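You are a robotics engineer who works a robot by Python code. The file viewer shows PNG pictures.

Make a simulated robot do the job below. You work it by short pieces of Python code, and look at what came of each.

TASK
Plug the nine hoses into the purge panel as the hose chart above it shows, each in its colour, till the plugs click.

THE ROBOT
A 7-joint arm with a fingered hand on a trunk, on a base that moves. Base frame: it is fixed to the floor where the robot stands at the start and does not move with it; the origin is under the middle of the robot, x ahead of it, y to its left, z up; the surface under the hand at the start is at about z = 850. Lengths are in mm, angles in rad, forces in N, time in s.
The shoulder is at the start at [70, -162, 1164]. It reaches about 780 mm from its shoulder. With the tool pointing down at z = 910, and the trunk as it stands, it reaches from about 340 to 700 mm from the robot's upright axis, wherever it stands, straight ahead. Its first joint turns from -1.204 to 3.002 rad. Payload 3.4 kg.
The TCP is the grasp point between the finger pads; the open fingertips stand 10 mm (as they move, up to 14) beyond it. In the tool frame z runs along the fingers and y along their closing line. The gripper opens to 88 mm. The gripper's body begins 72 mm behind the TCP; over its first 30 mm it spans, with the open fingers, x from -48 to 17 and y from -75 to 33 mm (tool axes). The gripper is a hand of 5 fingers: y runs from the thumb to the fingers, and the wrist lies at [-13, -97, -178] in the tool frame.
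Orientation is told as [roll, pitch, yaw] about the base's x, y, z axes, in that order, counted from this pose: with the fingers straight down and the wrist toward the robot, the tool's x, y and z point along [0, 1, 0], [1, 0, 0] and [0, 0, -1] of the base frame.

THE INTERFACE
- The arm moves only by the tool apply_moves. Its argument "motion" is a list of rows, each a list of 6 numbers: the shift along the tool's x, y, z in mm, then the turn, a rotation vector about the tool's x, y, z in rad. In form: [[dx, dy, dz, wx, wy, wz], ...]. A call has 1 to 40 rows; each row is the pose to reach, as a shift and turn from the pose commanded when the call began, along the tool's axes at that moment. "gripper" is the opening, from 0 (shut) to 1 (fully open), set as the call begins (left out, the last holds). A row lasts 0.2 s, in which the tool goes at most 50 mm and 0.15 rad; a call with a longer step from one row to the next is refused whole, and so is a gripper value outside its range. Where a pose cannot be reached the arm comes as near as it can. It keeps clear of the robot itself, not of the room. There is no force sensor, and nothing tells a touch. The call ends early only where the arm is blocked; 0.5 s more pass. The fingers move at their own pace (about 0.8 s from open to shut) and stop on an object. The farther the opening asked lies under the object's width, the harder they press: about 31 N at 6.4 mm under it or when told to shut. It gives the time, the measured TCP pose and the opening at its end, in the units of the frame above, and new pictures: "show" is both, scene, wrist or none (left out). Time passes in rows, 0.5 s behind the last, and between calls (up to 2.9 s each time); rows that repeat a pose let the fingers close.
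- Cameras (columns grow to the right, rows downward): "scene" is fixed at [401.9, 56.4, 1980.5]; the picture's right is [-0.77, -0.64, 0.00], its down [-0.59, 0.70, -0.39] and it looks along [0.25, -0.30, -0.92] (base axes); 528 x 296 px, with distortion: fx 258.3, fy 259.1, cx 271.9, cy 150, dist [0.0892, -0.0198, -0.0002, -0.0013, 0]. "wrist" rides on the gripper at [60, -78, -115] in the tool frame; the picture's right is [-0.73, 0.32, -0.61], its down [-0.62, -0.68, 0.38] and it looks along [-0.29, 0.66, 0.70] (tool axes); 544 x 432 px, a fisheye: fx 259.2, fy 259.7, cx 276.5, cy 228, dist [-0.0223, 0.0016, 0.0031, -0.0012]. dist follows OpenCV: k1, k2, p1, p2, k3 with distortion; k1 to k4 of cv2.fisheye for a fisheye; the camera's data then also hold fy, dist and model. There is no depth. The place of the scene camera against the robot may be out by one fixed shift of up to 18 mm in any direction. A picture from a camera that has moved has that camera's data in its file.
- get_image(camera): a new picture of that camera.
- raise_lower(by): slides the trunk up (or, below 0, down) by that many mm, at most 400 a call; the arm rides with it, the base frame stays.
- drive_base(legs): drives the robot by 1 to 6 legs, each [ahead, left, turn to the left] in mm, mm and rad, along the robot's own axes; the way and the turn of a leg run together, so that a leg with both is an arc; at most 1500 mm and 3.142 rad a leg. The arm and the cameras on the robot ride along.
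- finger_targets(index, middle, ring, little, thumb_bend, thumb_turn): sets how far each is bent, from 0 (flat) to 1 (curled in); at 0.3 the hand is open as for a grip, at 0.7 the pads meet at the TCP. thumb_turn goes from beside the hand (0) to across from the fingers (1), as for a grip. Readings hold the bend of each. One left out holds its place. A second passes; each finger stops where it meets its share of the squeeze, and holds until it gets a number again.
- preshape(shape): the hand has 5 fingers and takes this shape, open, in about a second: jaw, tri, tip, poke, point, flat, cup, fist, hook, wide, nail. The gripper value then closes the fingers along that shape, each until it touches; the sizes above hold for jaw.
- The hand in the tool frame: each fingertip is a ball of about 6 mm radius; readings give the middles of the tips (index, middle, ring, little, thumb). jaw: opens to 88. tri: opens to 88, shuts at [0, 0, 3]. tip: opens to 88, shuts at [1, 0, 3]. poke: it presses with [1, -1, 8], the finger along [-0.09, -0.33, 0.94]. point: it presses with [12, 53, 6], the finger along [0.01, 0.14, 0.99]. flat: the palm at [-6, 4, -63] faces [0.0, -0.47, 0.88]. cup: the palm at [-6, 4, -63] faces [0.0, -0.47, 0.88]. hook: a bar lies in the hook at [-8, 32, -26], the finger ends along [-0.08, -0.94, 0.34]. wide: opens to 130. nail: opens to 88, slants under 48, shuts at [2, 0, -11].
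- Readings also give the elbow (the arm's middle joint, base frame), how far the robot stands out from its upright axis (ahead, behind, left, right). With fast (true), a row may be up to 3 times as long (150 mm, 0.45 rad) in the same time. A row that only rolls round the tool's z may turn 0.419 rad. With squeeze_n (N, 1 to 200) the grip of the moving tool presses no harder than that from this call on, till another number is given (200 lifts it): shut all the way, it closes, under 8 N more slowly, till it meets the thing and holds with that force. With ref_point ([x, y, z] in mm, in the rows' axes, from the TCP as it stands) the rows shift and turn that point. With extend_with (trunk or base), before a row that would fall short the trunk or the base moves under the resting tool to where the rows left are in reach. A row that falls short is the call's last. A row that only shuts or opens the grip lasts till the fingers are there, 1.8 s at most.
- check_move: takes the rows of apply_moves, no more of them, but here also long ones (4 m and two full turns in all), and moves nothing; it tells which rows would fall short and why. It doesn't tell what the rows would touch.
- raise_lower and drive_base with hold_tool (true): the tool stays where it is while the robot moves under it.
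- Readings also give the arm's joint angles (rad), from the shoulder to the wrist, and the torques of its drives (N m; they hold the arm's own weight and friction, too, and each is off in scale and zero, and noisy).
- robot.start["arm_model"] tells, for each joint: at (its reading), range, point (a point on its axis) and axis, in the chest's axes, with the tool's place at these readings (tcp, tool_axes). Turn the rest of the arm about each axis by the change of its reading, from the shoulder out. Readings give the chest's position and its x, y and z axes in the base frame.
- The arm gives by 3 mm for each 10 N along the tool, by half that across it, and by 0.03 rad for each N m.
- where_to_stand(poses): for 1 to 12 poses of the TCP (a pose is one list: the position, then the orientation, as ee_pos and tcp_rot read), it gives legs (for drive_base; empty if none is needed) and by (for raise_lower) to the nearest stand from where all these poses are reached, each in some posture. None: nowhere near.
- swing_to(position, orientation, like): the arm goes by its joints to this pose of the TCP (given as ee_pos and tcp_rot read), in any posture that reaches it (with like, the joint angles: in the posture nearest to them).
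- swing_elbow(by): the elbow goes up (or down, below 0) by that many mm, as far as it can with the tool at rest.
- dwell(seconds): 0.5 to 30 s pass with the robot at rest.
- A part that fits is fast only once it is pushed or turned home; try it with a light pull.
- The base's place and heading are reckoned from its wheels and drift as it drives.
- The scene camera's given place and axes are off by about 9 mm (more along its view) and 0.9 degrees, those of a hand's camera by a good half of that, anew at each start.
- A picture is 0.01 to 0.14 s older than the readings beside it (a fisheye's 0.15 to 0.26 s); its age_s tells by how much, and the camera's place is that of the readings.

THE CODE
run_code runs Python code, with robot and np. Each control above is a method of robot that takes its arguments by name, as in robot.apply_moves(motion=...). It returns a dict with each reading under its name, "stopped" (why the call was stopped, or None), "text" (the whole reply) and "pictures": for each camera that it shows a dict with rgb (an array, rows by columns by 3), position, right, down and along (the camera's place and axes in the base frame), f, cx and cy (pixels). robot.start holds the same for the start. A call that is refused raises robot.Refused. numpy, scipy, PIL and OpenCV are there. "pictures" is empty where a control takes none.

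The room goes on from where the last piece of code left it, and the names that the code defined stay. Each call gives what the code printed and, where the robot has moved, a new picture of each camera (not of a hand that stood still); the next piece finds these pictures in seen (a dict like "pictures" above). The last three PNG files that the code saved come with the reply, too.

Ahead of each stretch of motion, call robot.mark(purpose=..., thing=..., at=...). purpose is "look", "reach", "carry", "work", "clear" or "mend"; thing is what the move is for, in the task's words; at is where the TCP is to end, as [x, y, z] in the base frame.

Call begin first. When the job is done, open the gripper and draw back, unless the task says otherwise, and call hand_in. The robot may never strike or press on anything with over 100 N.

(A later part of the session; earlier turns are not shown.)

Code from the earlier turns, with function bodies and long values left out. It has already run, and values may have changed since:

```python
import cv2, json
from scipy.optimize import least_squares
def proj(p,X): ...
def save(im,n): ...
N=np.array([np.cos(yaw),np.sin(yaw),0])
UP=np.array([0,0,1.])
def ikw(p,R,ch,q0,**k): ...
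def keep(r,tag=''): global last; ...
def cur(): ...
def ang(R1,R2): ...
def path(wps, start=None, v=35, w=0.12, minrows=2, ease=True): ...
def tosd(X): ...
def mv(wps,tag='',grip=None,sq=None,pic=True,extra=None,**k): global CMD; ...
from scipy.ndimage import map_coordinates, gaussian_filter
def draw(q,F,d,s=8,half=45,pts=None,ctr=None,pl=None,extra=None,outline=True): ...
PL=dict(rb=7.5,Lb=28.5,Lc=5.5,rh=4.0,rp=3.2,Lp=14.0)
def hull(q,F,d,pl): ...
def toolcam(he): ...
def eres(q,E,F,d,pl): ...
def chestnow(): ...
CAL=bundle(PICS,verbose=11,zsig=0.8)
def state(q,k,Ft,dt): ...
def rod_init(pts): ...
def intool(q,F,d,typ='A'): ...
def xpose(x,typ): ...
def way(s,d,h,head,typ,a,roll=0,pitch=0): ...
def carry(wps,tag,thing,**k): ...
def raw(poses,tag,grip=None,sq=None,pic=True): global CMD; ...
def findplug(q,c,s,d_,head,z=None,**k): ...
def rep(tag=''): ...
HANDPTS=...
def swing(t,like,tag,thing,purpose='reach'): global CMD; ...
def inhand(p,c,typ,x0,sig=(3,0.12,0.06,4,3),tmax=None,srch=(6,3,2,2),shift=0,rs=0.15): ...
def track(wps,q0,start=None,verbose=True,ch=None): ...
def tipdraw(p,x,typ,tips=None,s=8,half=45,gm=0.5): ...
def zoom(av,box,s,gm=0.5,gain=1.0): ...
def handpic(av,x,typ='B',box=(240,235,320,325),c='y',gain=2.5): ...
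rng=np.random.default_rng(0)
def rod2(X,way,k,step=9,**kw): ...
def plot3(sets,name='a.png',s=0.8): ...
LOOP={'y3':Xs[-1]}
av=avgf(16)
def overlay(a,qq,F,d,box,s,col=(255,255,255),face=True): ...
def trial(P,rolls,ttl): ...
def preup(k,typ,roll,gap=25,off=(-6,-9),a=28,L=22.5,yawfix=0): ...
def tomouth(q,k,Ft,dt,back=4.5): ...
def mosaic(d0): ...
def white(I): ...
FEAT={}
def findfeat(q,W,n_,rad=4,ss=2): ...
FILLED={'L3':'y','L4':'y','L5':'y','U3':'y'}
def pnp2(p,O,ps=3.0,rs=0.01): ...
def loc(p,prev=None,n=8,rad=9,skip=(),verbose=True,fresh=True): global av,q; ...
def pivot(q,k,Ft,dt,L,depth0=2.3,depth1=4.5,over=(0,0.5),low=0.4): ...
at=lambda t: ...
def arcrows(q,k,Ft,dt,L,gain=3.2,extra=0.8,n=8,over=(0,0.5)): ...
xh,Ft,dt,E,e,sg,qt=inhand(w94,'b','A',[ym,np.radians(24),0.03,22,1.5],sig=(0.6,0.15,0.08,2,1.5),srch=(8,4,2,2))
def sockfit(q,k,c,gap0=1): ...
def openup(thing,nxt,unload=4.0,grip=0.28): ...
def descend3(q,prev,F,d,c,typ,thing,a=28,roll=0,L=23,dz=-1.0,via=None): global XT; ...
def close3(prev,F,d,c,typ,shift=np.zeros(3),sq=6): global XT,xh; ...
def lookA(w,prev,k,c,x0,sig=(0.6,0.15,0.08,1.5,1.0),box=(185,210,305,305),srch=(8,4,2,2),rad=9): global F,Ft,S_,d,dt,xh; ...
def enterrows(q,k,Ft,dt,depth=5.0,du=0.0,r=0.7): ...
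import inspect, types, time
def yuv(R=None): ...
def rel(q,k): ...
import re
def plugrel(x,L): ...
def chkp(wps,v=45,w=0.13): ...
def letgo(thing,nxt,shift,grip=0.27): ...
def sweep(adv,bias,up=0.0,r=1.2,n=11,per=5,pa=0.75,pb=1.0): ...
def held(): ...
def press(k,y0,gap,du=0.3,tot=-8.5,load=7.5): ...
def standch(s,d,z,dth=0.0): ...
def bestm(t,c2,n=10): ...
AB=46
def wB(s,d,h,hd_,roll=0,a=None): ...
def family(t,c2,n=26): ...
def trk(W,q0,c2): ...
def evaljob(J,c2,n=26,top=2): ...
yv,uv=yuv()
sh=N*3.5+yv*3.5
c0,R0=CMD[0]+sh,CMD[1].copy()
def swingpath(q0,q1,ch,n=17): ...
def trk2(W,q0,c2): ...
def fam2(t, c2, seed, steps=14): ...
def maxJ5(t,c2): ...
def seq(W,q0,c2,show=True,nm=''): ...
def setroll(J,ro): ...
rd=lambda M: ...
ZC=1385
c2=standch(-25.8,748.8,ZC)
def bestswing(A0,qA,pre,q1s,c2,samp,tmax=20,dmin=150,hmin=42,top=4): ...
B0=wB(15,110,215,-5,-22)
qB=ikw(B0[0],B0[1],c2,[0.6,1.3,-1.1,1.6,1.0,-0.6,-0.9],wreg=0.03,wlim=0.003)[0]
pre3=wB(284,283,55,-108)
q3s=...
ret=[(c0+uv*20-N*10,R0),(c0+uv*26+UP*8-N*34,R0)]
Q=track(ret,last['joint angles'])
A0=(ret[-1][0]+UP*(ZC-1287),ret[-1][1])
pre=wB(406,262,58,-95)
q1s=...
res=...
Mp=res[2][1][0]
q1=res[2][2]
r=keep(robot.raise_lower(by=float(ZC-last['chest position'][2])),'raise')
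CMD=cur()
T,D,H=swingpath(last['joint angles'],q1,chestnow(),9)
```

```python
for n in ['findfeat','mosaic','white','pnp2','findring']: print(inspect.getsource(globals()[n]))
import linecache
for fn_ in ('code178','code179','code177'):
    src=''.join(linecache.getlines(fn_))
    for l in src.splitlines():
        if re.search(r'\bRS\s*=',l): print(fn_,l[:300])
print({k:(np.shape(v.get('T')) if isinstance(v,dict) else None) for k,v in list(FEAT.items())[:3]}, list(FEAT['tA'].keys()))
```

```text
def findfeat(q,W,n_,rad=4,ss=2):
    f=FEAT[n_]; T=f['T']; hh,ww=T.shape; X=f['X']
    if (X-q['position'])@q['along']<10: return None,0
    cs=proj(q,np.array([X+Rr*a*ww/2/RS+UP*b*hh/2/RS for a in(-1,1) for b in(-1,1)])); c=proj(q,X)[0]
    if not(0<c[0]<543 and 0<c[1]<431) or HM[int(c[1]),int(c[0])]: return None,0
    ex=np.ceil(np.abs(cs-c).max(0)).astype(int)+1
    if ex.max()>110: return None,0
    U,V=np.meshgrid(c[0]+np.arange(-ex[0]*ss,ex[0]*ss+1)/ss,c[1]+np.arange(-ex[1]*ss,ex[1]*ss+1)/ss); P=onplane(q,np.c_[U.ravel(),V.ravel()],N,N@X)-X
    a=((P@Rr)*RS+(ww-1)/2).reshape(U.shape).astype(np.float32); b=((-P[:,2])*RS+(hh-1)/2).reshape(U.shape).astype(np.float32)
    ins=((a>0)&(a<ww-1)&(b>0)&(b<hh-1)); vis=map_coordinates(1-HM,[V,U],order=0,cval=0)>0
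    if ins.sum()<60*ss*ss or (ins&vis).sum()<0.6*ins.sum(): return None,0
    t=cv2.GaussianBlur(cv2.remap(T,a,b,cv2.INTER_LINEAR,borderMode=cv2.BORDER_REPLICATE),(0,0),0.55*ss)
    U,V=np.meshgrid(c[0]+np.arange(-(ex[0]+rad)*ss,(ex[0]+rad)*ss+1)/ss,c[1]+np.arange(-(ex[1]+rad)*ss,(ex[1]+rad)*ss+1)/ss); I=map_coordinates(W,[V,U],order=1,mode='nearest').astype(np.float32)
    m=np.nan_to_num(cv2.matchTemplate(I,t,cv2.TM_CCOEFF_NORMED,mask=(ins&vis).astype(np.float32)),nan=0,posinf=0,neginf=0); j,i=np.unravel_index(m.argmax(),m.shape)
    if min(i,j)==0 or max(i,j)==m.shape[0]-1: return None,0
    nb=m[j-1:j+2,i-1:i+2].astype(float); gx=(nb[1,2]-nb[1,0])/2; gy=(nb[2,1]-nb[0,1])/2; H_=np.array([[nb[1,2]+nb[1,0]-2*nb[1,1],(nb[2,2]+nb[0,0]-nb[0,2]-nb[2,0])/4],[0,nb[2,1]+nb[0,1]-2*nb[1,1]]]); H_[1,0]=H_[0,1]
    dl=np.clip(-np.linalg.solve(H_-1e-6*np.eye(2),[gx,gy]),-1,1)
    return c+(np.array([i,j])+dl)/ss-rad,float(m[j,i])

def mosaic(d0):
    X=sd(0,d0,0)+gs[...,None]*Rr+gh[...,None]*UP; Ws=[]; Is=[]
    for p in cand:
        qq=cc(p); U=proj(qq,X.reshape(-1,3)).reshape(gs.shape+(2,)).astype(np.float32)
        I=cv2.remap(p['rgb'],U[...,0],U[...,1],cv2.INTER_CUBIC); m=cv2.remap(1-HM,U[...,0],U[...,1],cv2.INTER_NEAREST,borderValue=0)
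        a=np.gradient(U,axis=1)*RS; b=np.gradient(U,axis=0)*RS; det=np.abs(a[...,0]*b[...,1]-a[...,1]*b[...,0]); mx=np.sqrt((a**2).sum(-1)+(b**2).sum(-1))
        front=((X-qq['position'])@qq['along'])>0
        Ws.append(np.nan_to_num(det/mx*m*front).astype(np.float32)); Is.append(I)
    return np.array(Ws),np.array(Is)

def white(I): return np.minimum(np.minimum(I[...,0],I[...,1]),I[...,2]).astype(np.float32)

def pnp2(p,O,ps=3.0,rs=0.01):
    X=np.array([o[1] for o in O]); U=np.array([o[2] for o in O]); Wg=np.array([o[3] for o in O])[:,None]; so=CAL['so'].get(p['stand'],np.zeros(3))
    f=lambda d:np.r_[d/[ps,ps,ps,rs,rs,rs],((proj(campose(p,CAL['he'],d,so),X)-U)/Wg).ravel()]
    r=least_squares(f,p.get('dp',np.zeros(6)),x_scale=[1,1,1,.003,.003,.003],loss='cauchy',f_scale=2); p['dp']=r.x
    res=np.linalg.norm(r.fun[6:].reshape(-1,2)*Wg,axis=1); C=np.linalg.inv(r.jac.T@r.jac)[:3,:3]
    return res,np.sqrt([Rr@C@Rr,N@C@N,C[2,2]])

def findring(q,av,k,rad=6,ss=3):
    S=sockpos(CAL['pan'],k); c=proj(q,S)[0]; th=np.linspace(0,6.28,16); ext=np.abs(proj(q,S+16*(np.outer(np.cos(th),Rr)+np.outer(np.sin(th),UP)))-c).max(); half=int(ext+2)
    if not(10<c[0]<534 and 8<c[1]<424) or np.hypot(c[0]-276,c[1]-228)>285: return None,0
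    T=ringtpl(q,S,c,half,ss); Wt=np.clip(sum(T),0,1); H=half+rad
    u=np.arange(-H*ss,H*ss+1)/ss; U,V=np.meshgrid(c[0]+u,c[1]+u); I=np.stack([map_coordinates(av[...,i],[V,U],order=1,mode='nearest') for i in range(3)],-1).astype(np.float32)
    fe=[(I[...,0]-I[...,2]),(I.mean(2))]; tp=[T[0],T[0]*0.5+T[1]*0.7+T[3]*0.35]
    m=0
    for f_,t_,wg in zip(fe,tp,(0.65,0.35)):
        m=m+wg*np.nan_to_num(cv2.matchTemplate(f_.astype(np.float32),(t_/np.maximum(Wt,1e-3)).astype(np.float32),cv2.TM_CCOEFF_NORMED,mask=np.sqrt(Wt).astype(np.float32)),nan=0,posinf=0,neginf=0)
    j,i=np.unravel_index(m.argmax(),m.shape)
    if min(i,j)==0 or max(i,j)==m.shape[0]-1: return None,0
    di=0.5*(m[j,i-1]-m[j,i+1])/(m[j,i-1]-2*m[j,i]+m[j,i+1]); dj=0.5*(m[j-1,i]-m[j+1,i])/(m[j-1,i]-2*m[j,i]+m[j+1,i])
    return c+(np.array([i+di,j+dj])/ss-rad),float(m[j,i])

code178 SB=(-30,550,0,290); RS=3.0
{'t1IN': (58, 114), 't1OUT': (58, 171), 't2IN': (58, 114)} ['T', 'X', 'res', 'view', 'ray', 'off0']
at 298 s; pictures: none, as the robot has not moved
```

```python
RS=3.0
import dis
def gl(code):
    s={i.argval for i in dis.get_instructions(code) if i.opname=='LOAD_GLOBAL'}
    for c_ in code.co_consts:
        if isinstance(c_,types.CodeType): s|=gl(c_)
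    return s
used=set()
for k_,v_ in list(globals().items()):
    if isinstance(v_,types.FunctionType) and v_.__code__.co_filename.startswith('code'): used|=gl(v_.__code__)
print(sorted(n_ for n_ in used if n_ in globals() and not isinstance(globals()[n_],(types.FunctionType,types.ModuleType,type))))
q=loc(w127,None,rad=12)
F,d,E=findplug(q,'b',432,260,-95,srch=(12,6,3,2))
save(draw(q,F,d,s=7,half=50,pts=E[:,:2]),'a.png')
```

```text
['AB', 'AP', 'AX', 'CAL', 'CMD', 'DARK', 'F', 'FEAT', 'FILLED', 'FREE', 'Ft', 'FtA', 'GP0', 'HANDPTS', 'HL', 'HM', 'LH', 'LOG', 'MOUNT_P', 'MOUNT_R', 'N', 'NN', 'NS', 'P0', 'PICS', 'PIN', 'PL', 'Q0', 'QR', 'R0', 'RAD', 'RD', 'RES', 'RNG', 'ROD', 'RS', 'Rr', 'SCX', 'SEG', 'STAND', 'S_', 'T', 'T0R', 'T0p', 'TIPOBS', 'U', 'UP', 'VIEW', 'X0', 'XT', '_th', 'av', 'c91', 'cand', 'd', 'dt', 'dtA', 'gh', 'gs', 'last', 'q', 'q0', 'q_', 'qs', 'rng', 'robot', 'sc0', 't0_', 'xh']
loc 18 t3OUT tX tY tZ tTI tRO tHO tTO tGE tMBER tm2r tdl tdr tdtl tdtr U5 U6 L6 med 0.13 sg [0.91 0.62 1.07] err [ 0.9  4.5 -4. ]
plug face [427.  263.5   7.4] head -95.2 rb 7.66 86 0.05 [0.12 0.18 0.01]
at 298 s; pictures: a.png
```

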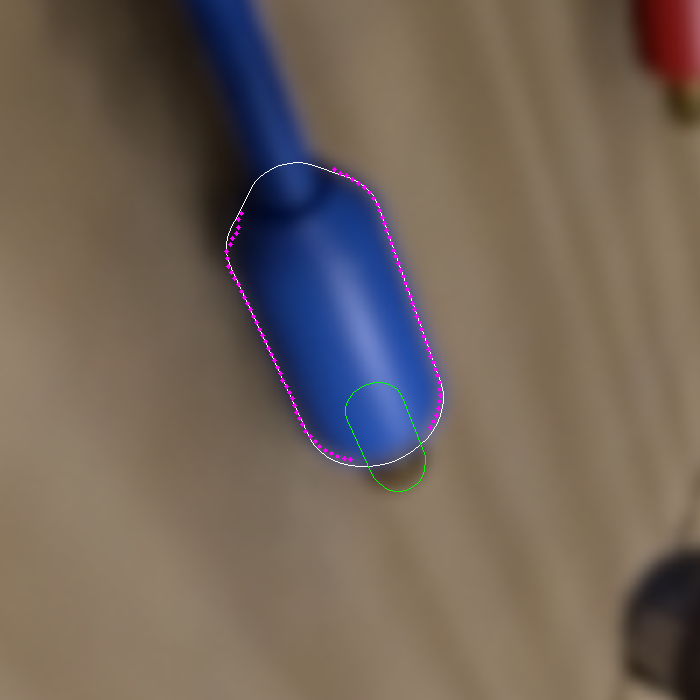

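```python
for k_,v_ in list(globals().items()):
    if isinstance(v_,types.FunctionType) and v_.__code__.co_filename.startswith('code'):
        b_=gl(v_.__code__)&{'R0','T','X0','q0','cand','U','q_'}
        if b_: print(k_,b_)
Fp,dp_=F.copy(),d.copy()
w128,q,F,d=descend3(q,w127,F,d,'b','B','second blue hose, free plug',a=46,roll=0,L=22.5,dz=-0.3); rep()
x0=intool(q,Fp,dp_,'B')
xb,Ft,dt,E,e,sg,qt=inhand(w128,'b','B',x0,sig=(3,0.01,0.02,2,3),srch=(5,3,2,2))
save(np.hstack([tipdraw(w128,xb,'B',s=8,half=45,gm=0.55)]),'b.png')
```

```text
grasp {'q_'}
trial {'q0', 'X0'}
mosaic {'cand'}
fn {'U'}
at {'T', 'R0'}
down rows 5 stopped None err [-0.   0.3  0.4] [ 0.  -0.  -1.9] [ 0.003  0.008 -0.   ] gap 23.4 q [0.22, 1.204, -1.758, 1.103, 0.096, -0.874, 2.03] t 299.7
loc 17 t3OUT tX tY tZ tTI tRO tHO tCHA tMBER tm2r tdl tdr tdtl tdtr U5 U6 L6 med 0.2 sg [1.08 0.98 1.08] err [ 0.8  4.5 -3.4]
plug [426.2 265.1   7.4] -95.2 7.65 54 0.06 pinch [404.5 261.4   7.7] [0.2, 17.3, 3.8] [-0.2, -17.9, 2.5]
in tool y -1.7 tilt 45.9 yaw -0.1 len 21.9 drop 0.3
     idx [0.2, 17.3, 3.8] thumb [-0.2, -17.9, 2.5] F push,right,up [ 2.4 -3.7  8.3]
in tool y -0.0 tilt 45.9 yaw -0.1 len 22.6 drop 0.3
inhand y -0.1 tilt 46.4 yaw -0.2 len 22.9 drop 0.9 rb 7.74 66 0.23 [1.  0.4 0.9 1.5 0.5]
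at 300 s; pictures: scene, wrist, a.png, b.png
```

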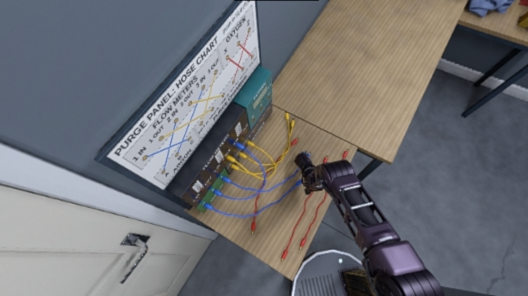

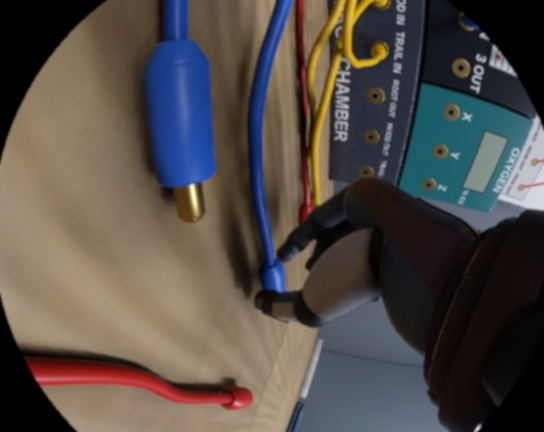

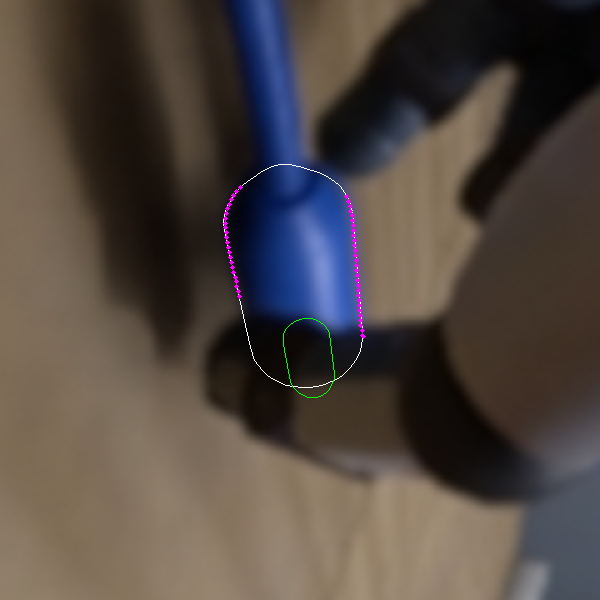

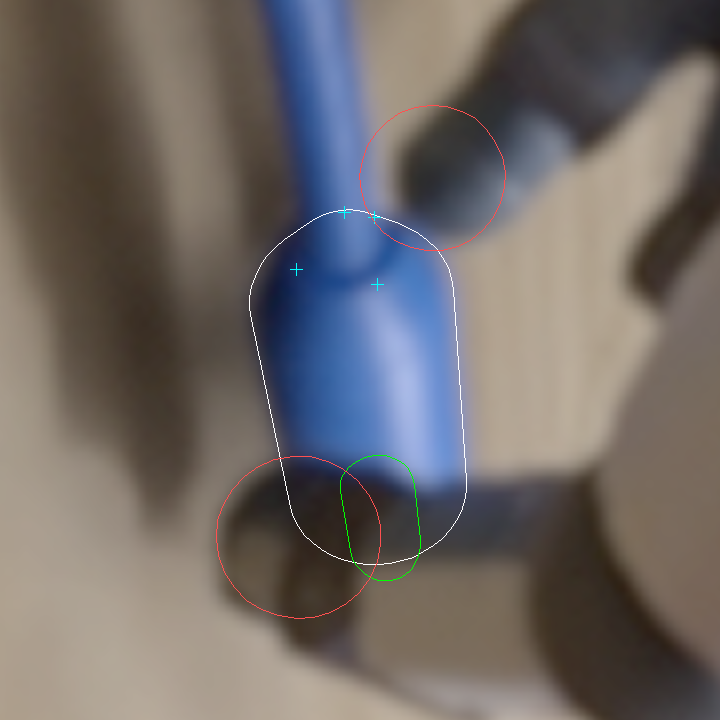

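```python
def closeB(prev,x0,c,shift,sq=6):
    global xh,Ft,dt
    t=(CMD[0]+shift,CMD[1]); w=raw([t,t],'close',grip=0,sq=sq); q2=loc(w,prev,n=8,rad=5); ft=last['fingertips']; rep()
    x0=np.array(x0[:5],float); x0[0]=(ft[0][1]+ft[4][1])/2+1
    xh,Ft,dt,E,e,sg,qt=inhand(w,c,'B',x0,sig=(1.0,0.02,0.04,1.5,2),srch=(5,3,2,2))
    save(handpic(av,xh,c=c,box=(235,230,315,325),gain=2.0),'a.png'); return w
w129=closeB(w128,xb,'b',-UP*1.1)
```

```text
settling [0.25, 0.03, 0.01]
close rows 2 stopped None err s,d,h [ 0.  -0.8 -0.2] [ 0.6  0.3 -1.4] gap 10.7 t 300.6
loc 17 t3OUT tX tY tZ tTI tRO tHO tCHA tMBER tm2r tdl tdr tdtl tdtr U5 U6 L6 med 0.19 sg [1.07 0.99 1.1 ] err [ 0.9  4.5 -3.9]
     idx [1.5, 10.1, 3.2] thumb [-0.2, -14.4, 3.1] F push,right,up [ 3.  -3.6  7.8]
inhand y -1.3 tilt 46.4 yaw -0.7 len 23.4 drop -0.4 rb 7.69 34 0.19 [0.7 0.8 1.9 1.  0.3]
at 301 s; pictures: scene, wrist, a.png
```

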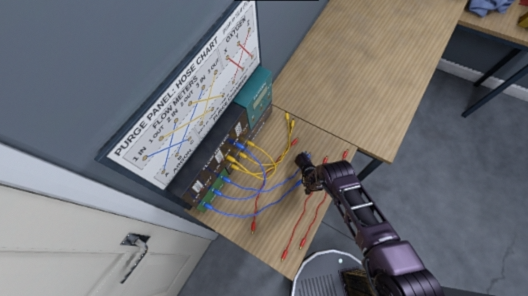

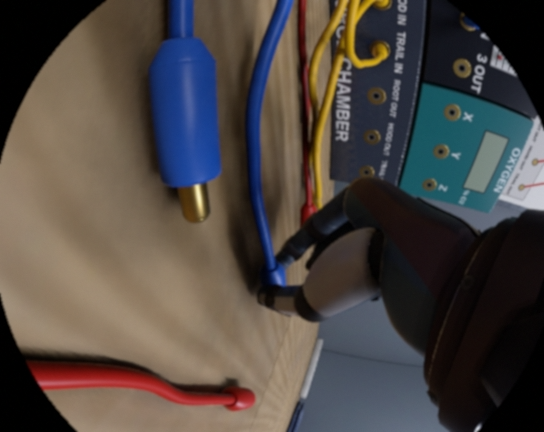

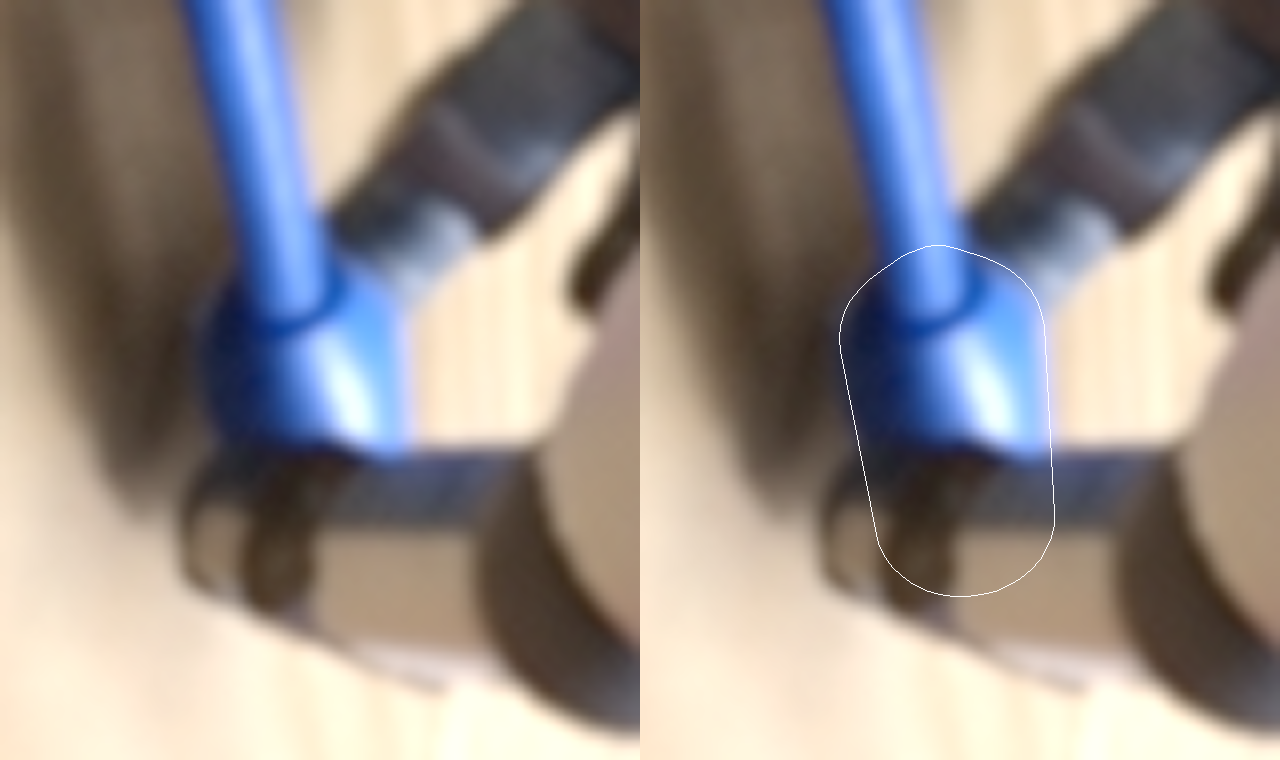

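```python
XB=xh[:5].copy()
J=[(392,256,48,-91,0),(300,235,122,-62,-10),(150,220,160,-28,-22),(40,160,182,-6,-22),(3,90,170,0,-22),(-1,48,159,0,-22)]
wps=[wB(*a) for a in J]
r=chkp(wps+[wB(0,14,163,0,-22)]); Q=track(wps,last['joint angles'])
Xr=rod_init(np.array([[426,264],[310,247],[240,222],[185,185],[150,130],[131,60],[129,0]]))
Xs,M=rod2(Xr,[(404,261,7.4,-95)]+[a[:4] for a in J],'L2',ell=120,mu=0.35,mp=60)
print(M[::6].round().tolist(),M[-1].round())
plot3([(Xs[i],(200-int(200*i/len(Xs)),)*2+(255,)) for i in range(0,len(Xs),12)]+[(Xs[-1],(0,0,0)),(LOOP['b1'],(0,160,255)),(LOOP['y3'],(230,190,0))],s=0.7)
```

```text
17 every row is in reach
fingertips at the last pose, as now bent (base frame): [[733.0, 104.0, 1009.0], [706.0, 102.0, 1047.0], [710.0, 105.0, 1062.0], [712.0, 109.0, 1072.0], [736.0, 83.0, 1018.0]]
end [ 0.9   1.22 -1.45  1.36  0.82 -0.38 -0.6 ] margin 0.42 max step 0.18 J6 -0.99 -0.38 err 0.0
[[-0.0, -1.0], [0.0, -1.0], [-0.0, -4.0], [-0.0, -5.0], [0.0, -5.0], [1.0, -5.0], [1.0, -6.0], [1.0, -7.0], [-0.0, -8.0], [-1.0, -7.0], [-1.0, -6.0], [0.0, -4.0], [1.0, -4.0]] [ 1. -4.]
at 301 s; pictures: scene, wrist, a.png
```

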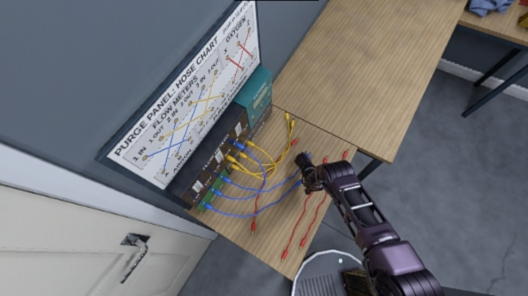

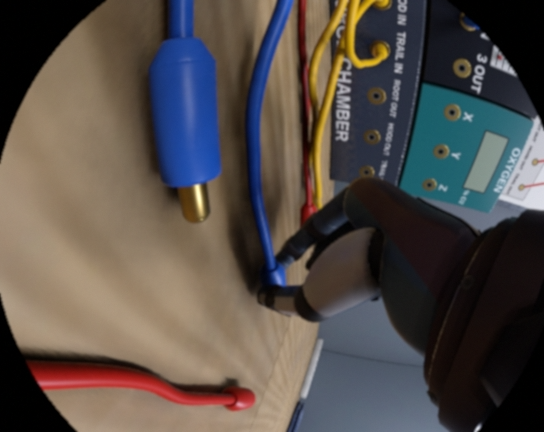

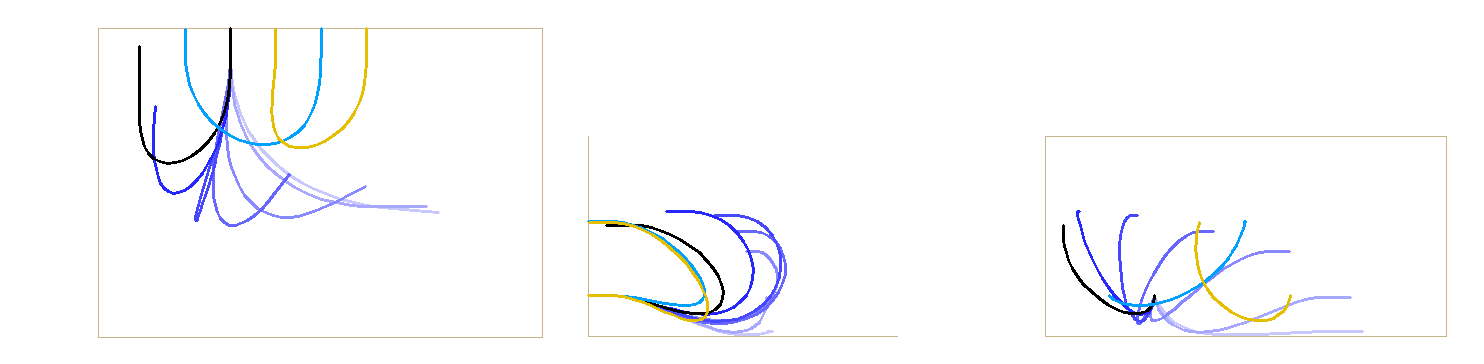

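```python
def wBp(s,d,h,hd_,roll=0,pitch=0): return way(s,d,h,hd_,'B',AB,roll,pitch)
opts={'a':[(392,256,48,-91,0,0),(310,205,135,-70,-10,6),(180,150,200,-40,-22,12),(55,105,200,-12,-22,10),(5,68,175,-2,-22,3),(-1,48,159,0,-22,0)],
'b':[(392,256,48,-91,0,3),(310,215,125,-72,-10,14),(180,165,185,-42,-24,24),(55,115,190,-12,-24,18),(5,68,172,-2,-22,5),(-1,48,159,0,-22,0)],
'c':[(392,256,48,-91,0,3),(320,190,135,-68,-10,12),(200,115,215,-40,-24,18),(70,80,215,-10,-24,12),(8,60,178,-2,-22,3),(-1,48,159,0,-22,0)]}
for nm,J in opts.items():
    Xs,M=rod2(Xr,[(404,261,7.4,-95,0)]+[a[:4]+(a[5],) for a in J],'L2',ell=120,mu=0.35,mp=60)
    print(nm,M[::5].round(1).tolist()); wps=[wBp(*a) for a in J]; Q=track(wps,last['joint angles'])
    print('  min d',min(tosd(p+HANDPTS@R.T)[:,1].min() for p,R in path(wps,start=CMD)).round())
```

```text
a [[-0.1, -0.9], [0.1, -1.0], [0.1, -3.6], [-0.5, -4.4], [-1.4, -4.6], [-2.0, -4.4], [-2.1, -4.1], [-2.0, -3.7], [-1.6, -3.5], [-1.3, -3.3], [-0.8, -3.4], [-0.4, -3.6], [-0.2, -3.8], [0.3, -4.0], [0.9, -3.9]]
end [ 0.98  1.22 -1.57  1.36  0.79 -0.36 -0.53] margin 0.35 max step 0.32 J6 -1.06 -0.36 err 0.1
  min d 31.0
b [[-0.1, -0.9], [0.1, -1.0], [0.0, -3.2], [-0.4, -4.0], [-1.2, -4.1], [-1.8, -3.9], [-2.1, -3.4], [-2.0, -2.8], [-1.7, -2.3], [-1.2, -2.1], [-0.6, -2.3], [-0.2, -2.7], [0.1, -3.3], [0.5, -3.8], [0.9, -3.9]]
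end [ 1.14  1.22 -1.8   1.36  0.73 -0.31 -0.39] margin 0.04 max step 0.41 J6 -1.37 -0.31 err 0.1
  min d 31.0
c [[-0.1, -0.9], [0.1, -1.0], [0.0, -3.2], [-0.4, -4.0], [-1.3, -4.2], [-2.1, -4.0], [-2.6, -3.6], [-2.7, -2.9], [-2.5, -2.3], [-2.0, -1.8], [-1.2, -1.7], [-0.3, -2.2], [0.2, -2.8], [0.4, -3.6], [0.9, -3.9]]
end [ 0.99  1.22 -1.58  1.36  0.79 -0.36 -0.53] margin 0.33 max step 0.29 J6 -1.09 -0.36 err 0.1
  min d 31.0
at 301 s; pictures: none, as the robot has not moved
```

```python
J=[(392,256,48,-91,0,2),(315,198,135,-69,-10,10),(190,128,208,-40,-24,16),(62,90,208,-11,-24,11),(6,63,177,-2,-22,3),(-1,48,159,0,-22,0)]
wps=[wBp(*a) for a in J]
w130=carry(wps,'pre U0','second blue hose to socket 1 IN',v=38,w=0.11,sq=16,grip=0)
FREE=last; rep()
q=loc(w130,None,rad=12); rel(q,'U0')
save(np.hstack([handpic(av,XB,c='b',box=(235,230,315,325),gain=1.6)]),'a.png')
```

```text
pre U0 rows 19 stopped None err [-0.6  0.7 -0.7] [-1.1 -0.9 -0.4] [ 0.003 -0.001  0.003] gap 9.2 q [1.004, 1.239, -1.59, 1.395, 0.761, -0.367, -0.494] t 305.2
     idx [1.7, 8.9, 2.8] thumb [0.0, -13.5, 2.3] F push,right,up [0. 0. 0.]
loc 9 t1OUT tA tB tC tRI tARG tON tm0r U1 med 0.08 sg [0.19 0.65 0.19] err [ 3.8  0.6 -1.7]
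(y,out,u) index [ 8.8 49.4 -8. ] thumb [-13.6  48.7  -6.5] mid [-2.4 49.  -7.2] centre [-0.1 48.6 -7.2]
at 307 s; pictures: scene, wrist, a.png
```

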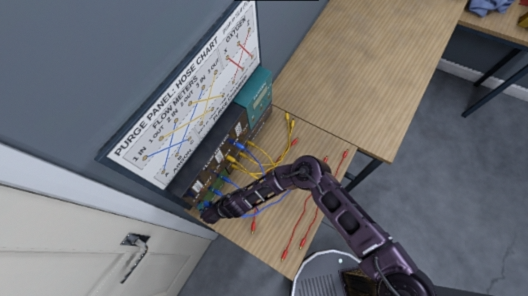

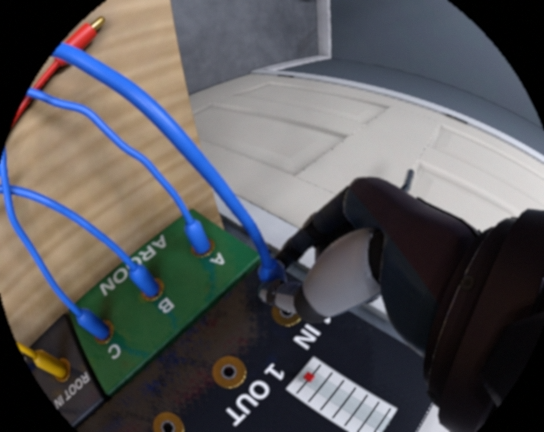

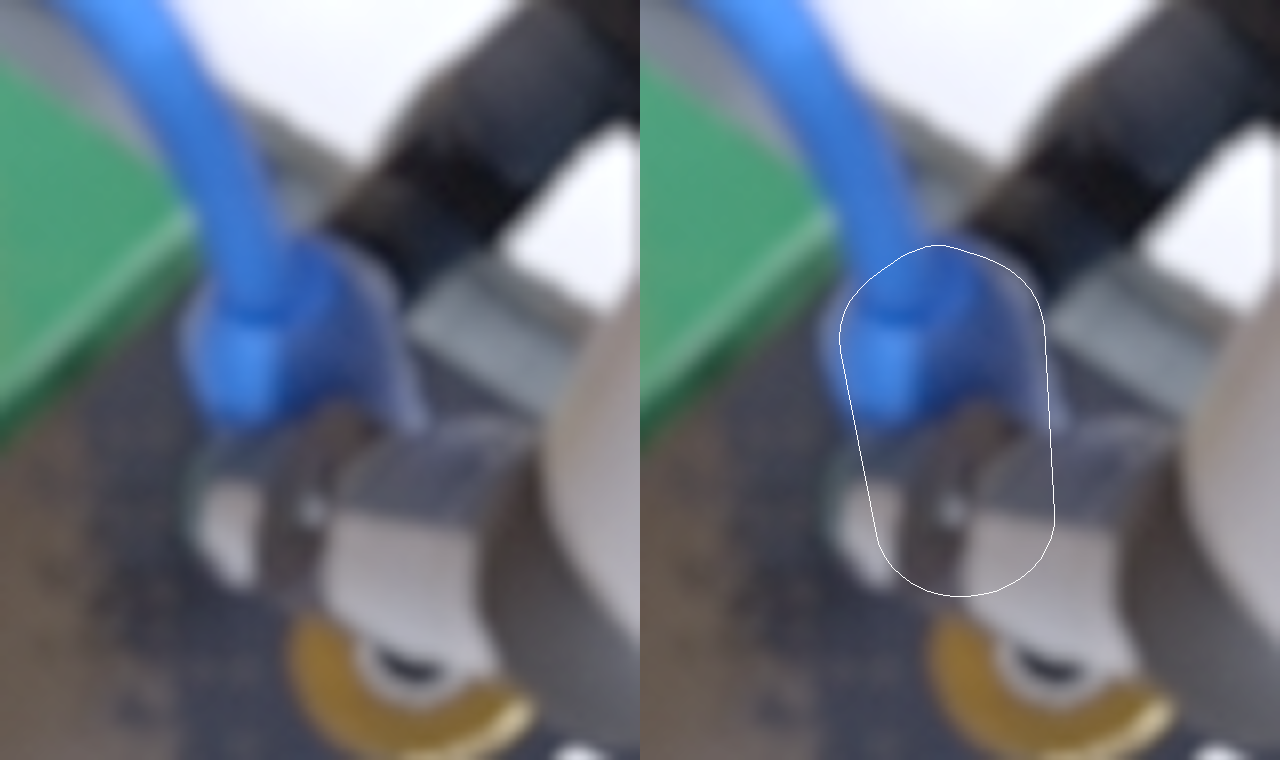

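```python
x0=XB.copy(); x0[1]-=0.15
xh,Ft,dt,E,e,sg,qt=inhand(w130,'b','B',x0,sig=(0.7,0.2,0.05,1.0,1.0),srch=(5,3,2,2)); state(q,'U0',Ft,dt)
box=(245,240,305,300); a=zoom(av,box,12,0.6,1.6); b=overlay(a,qt,Ft,dt,box,12)
for p_ in E: cv2.circle(b,tuple(((p_[:2]-box[:2]+0.5)*12).astype(int).tolist()),2,(255,0,255),-1)
save(np.hstack([a,b]),'a.png')
```

```text
inhand y -1.6 tilt 47.2 yaw -0.0 len 23.0 drop -0.1 rb 8.58 35 0.16 [0.5 2.3 2.7 0.8 0.2]
U0 tip (right,out,up) [ 4.7 11.6 -6.5] face [ 4.5 25.6 -6.3] dir deg right,up [ 0.8 -0.9]
at 307 s; pictures: a.png
```

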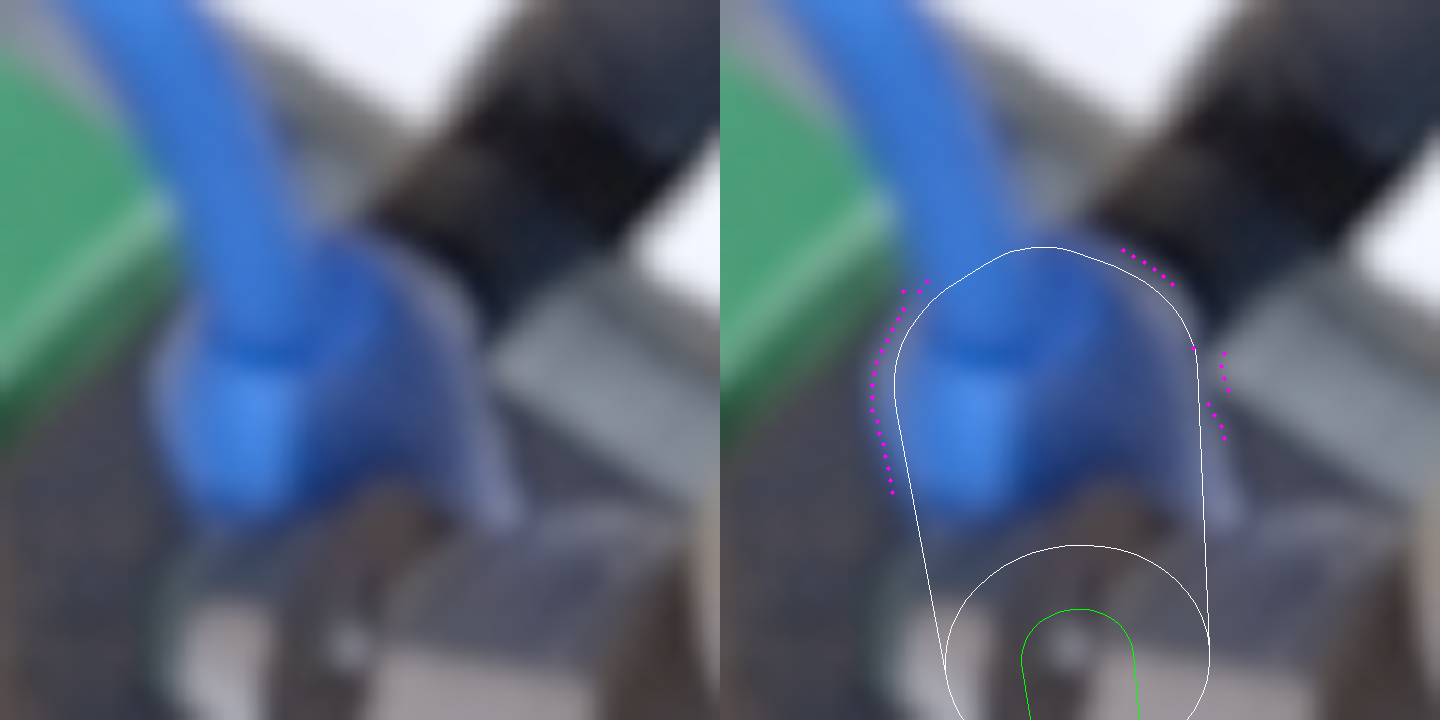

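```python
def gedges(av,qq,F,d,srch=2.5,rb=7.6,step=1.0,minth=6,keep_=None):
    H=hull(qq,F,d,dict(PL,rb=rb)); h=H[cv2.convexHull(H.astype(np.float32),returnPoints=False)[:,0]]; h=np.vstack([h,h[:1]])
    L=np.r_[0,np.cumsum(np.linalg.norm(np.diff(h,axis=0),axis=1))]; t=np.arange(0,L[-1],step); P=np.c_[np.interp(t,L,h[:,0]),np.interp(t,L,h[:,1])]
    Tn=np.roll(P,-1,0)-np.roll(P,1,0); n=np.c_[Tn[:,1],-Tn[:,0]]; n/=np.linalg.norm(n,axis=1)[:,None]
    if np.mean(np.sum((P-P.mean(0))*n,1))<0: n=-n
    u=np.arange(-srch-1,srch+1.01,0.25); out=[]
    for p_,n_ in zip(P,n):
        if keep_ is not None and not keep_(p_): continue
        X=p_+np.outer(u,n_); I=np.stack([map_coordinates(av[...,i],[X[:,1],X[:,0]],order=3,mode='nearest',prefilter=False) for i in range(3)],1)
        G=np.linalg.norm(I[4:]-I[:-4],axis=1); i=G.argmax()
        if i in (0,len(G)-1) or G[i]<minth: continue
        di=0.5*(G[i-1]-G[i+1])/(G[i-1]-2*G[i]+G[i+1]); out.append(np.r_[p_+n_*(u[i+2]+di*0.25),n_])
    return np.array(out)
def ringB(a,qq,F,d,box,s,r=4.0,col=(255,255,0)):
    e1=np.cross(d,[0.1,0.2,0.97]); e1/=np.linalg.norm(e1); e2=np.cross(d,e1); th=np.linspace(0,2*np.pi,48)
    cv2.polylines(a,[((proj(qq,F-d*34+r*(np.outer(np.cos(th),e1)+np.outer(np.sin(th),e2)))-[box[0],box[1]]+0.5)*s-0.5).round().astype(np.int32)],True,col,1); return a
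def fitB(av,x0,sig=(0.7,0.2,0.04,1.0,0.6),ymax=283,srch=(2.5,1.5,1.2),show=True,box=(245,240,305,300),gain=1.6,excl=None):
    qt=toolcam(CAL['he']); x0=np.r_[x0[:5],7.6]; x=x0.copy()
    for sr in srch:
        F,d=xpose(x,'B'); hp=proj(qt,np.array([F-d*34,F-d*50]))
        def kp(p_):
            v=hp[1]-hp[0]; tt=np.clip((p_-hp[0])@v/(v@v),0,1)
            return p_[1]<ymax and np.linalg.norm(p_-hp[0]-v*tt)>7.5 and not (excl and excl(p_))
        E=gedges(av,qt,F,d,sr,x[5],keep_=kp)
        r=least_squares(lambda x:np.r_[eres(qt,E,*xpose(x,'B'),dict(PL,rb=x[5]))/0.5,(x-x0)/np.r_[sig,0.2]],x,loss='soft_l1',f_scale=1.0,x_scale='jac'); x=r.x
    sg=np.sqrt(np.diag(np.linalg.pinv(r.jac.T@r.jac))); F,d=xpose(x,'B')
    print('fitB y %.1f tilt %.1f yaw %.1f len %.1f drop %.1f rb %.2f'%(x[0],*np.degrees(x[1:3]),x[3],x[4],x[5]),len(E),round(float(np.median(np.abs(r.fun[:len(E)]))*0.5),2),(sg[:5]*[1,57,57,1,1]).round(1))
    a=zoom(av,box,12,0.6,gain); b=ringB(overlay(a,qt,F,d,box,12),qt,F,d,box,12)
    for p_ in E: cv2.circle(b,tuple(((p_[:2]-box[:2]+0.5)*12).astype(int).tolist()),2,(255,0,255),-1)
    return x,F,d,np.hstack([a,b])
x0=XB.copy(); x0[1]-=0.14
xh,Ft,dt,im=fitB(av,x0); state(q,'U0',Ft,dt); save(im,'a.png')
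_,_,_,im=fitB(w129['rgb'].astype(float),XB,ymax=285,gain=2.0); save(im,'b.png')
```

```text
fitB y -1.3 tilt 39.2 yaw -0.5 len 22.6 drop -0.2 rb 8.21 47 0.07 [0.5 1.5 2.1 0.7 0.3]
U0 tip (right,out,up) [ 2.8 12.3 -1.7] face [ 3.2 26.2 -3.3] dir deg right,up [-1.8  6.7]
fitB y -1.4 tilt 45.5 yaw 0.2 len 23.2 drop -0.1 rb 7.67 29 0.09 [0.5 1.3 2.5 0.7 0.3]
at 307 s; pictures: a.png, b.png
```

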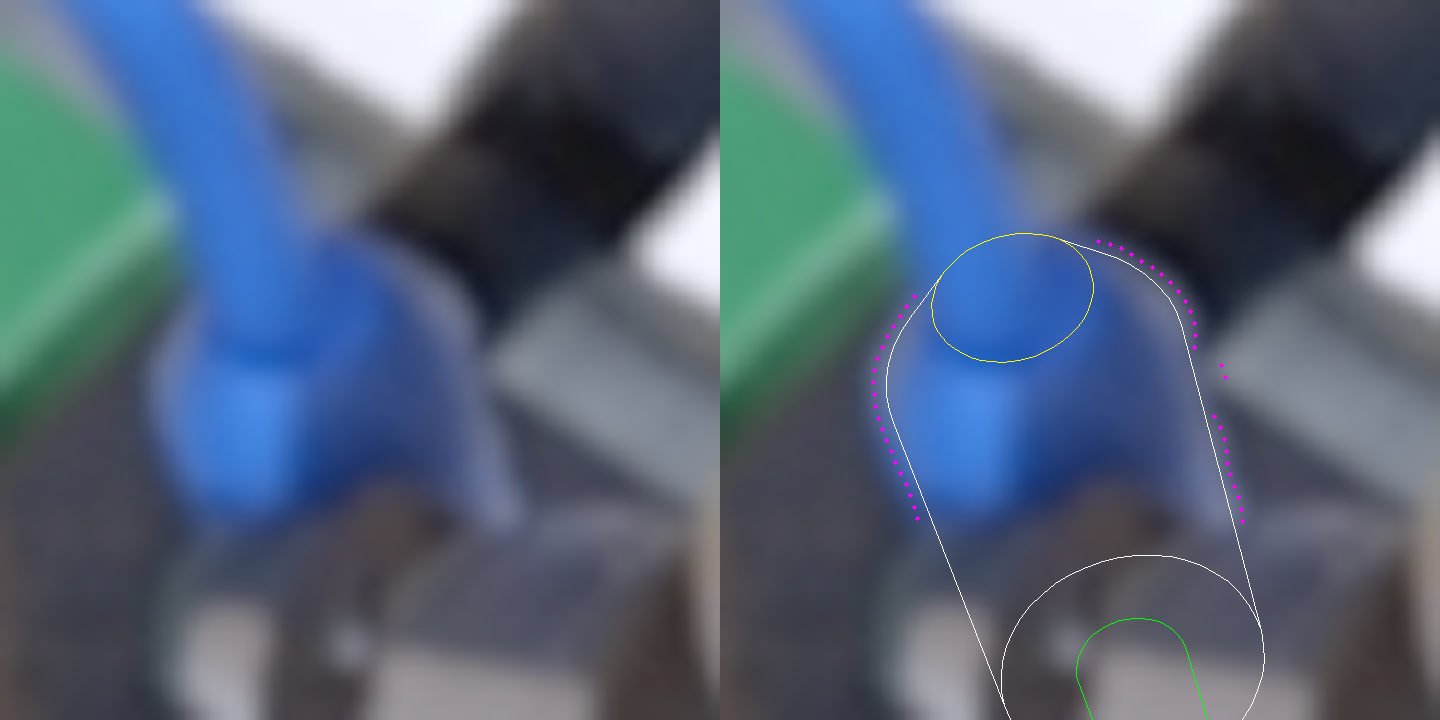

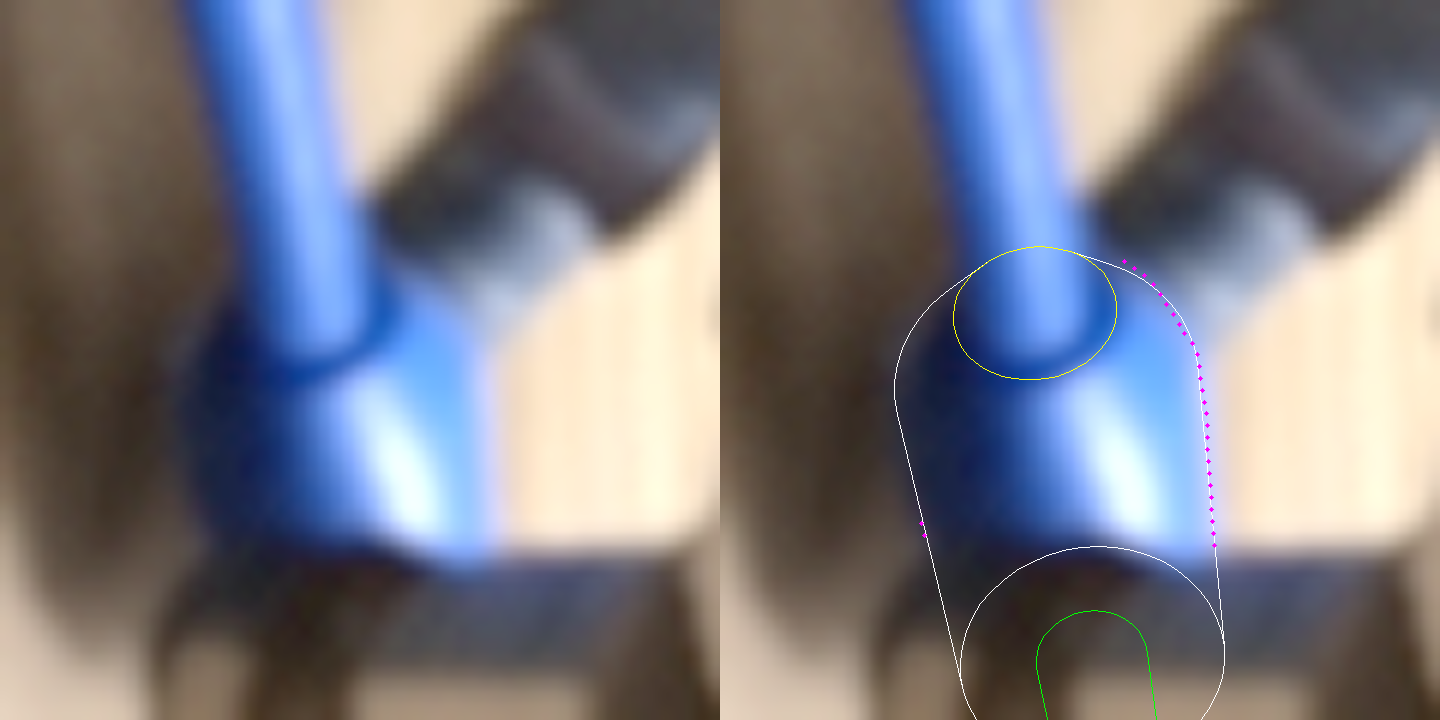

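```python
xh=np.array([-0.9,np.radians(39.0),np.radians(-0.3),23.2,-0.2]); Ft,dt=xpose(xh,'B'); state(q,'U0',Ft,dt)
robot.mark(purpose='work',thing='blue plug into socket 1 IN',at=[float(v) for v in CMD[0]+N*28])
w131=raw(enterrows(q,'U0',Ft,dt,depth=5.0),'enter U0'); rep()
FILLED['U0']='b'
q=loc(w131,w130); rel(q,'U0'); xh,Ft,dt,im=fitB(av,xh,sig=(0.7,0.15,0.04,0.7,0.5)); state(q,'U0',Ft,dt); save(im,'a.png')
```

```text
U0 tip (right,out,up) [ 2.2 11.7 -1.6] face [ 2.7 25.6 -3.3] dir deg right,up [-2.   6.8]
enter U0 rows 6 stopped None err s,d,h [0.3 1.7 1.5] [ 1.4  1.8 -1. ] gap 8.8 t 308.7
     idx [2.2, 9.1, 4.6] thumb [1.1, -10.5, 2.0] F push,right,up [10.3  2.8  3.5]
loc 8 t1OUT tA tB tC tARG tON tm0r U1 med 0.09 sg [0.17 0.59 0.16] err [ 3.9  1.3 -1.9]
(y,out,u) index [10.4 32.1 -7.4] thumb [-9.2 33.3 -4.8] mid [ 0.6 32.7 -6.1] centre [ 1.3 32.3 -4.9]
fitB y -0.7 tilt 38.4 yaw -0.1 len 21.6 drop 0.3 rb 8.17 51 0.14 [0.6 1.6 2.2 0.9 0.4]
U0 tip (right,out,up) [-0.1 -3.  -0.6] face [ 0.5 10.9 -2.3] dir deg right,up [-2.3  7.2]
at 309 s; pictures: scene, wrist, a.png
```

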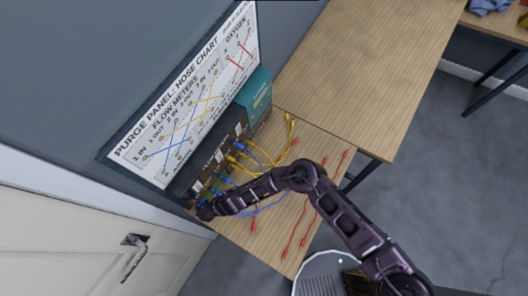

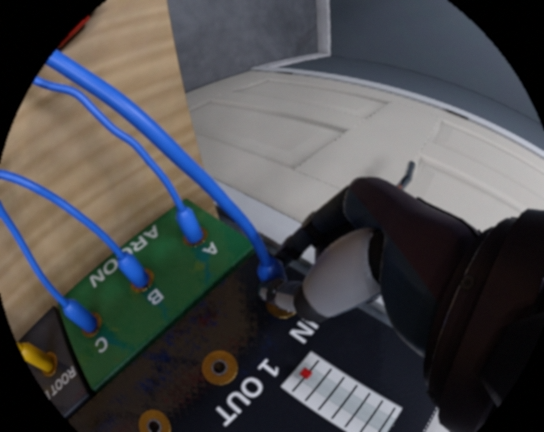

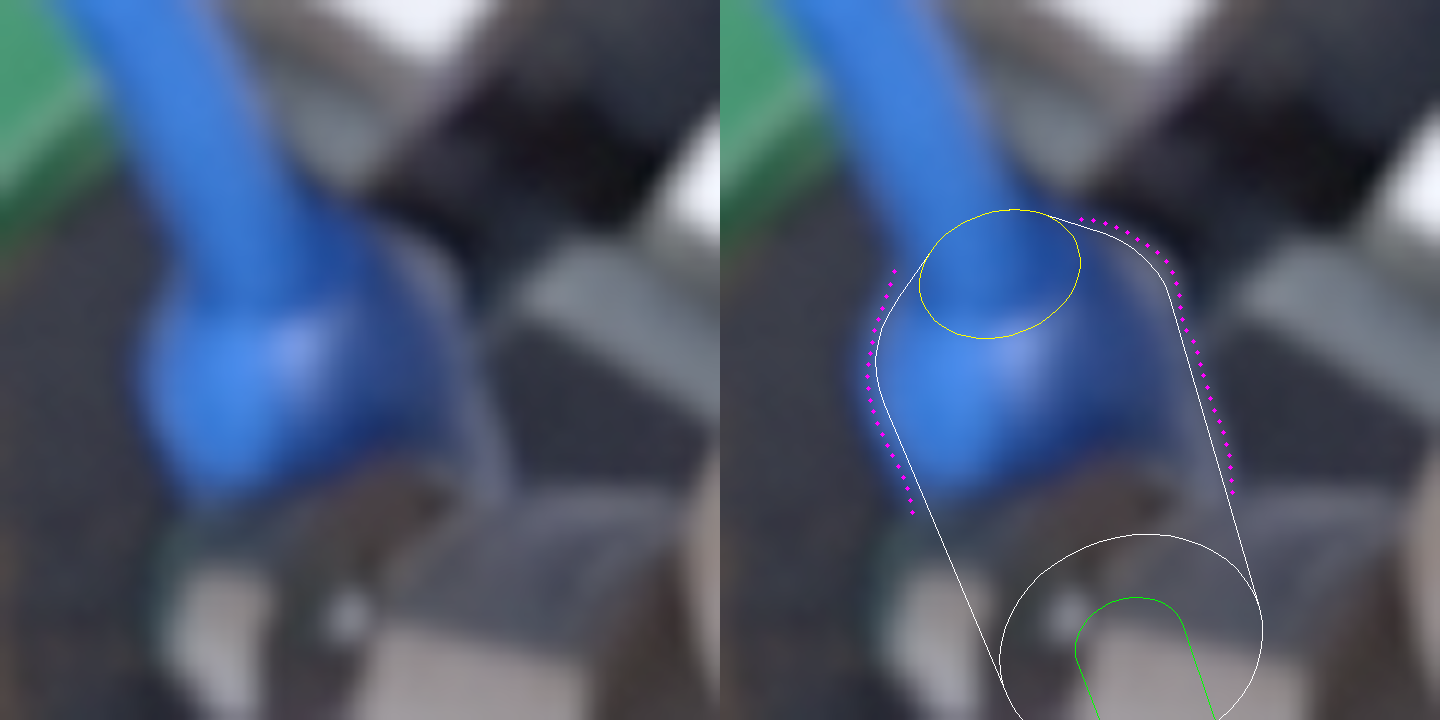

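```python
yv,uv=yuv(); c0,R0=CMD[0].copy(),CMD[1].copy()
w132=raw([(c0+uv*5.4*u+N*2.0*u**1.3-yv*1.8*u,R0) for u in (0.2,0.45,0.7,0.9,1.0)],'square U0'); rep()
q=loc(w132,w131); rel(q,'U0'); x0=xh.copy(); x0[1]=np.radians(45); xh,Ft,dt,im=fitB(av,x0,sig=(0.7,0.15,0.04,0.7,0.5)); state(q,'U0',Ft,dt); save(im,'a.png')
```

```text
square U0 rows 5 stopped None err s,d,h [0.1 0.1 0.1] [ 0.9 -0.4 -0.1] gap 8.9 t 310.3
     idx [2.5, 9.8, 4.5] thumb [1.1, -10.5, 2.0] F push,right,up [11.4  2.8  3.1]
loc 8 t1OUT tA tB tC tARG tON tm0r U1 med 0.11 sg [0.16 0.61 0.17] err [ 3.8  0.5 -2.8]
(y,out,u) index [ 9.8 29.6 -2.9] thumb [-10.5  30.5  -0.2] mid [-0.4 30.1 -1.6] centre [-0.  29.5 -0.3]
fitB y -0.5 tilt 44.3 yaw -0.1 len 21.1 drop 0.4 rb 8.23 53 0.07 [0.4 1.3 2.1 0.6 0.2]
U0 tip (right,out,up) [ 0.6 -5.7  0.5] face [0.7 8.3 0.1] dir deg right,up [-0.3  1.6]
at 310 s; pictures: scene, wrist, a.png
```

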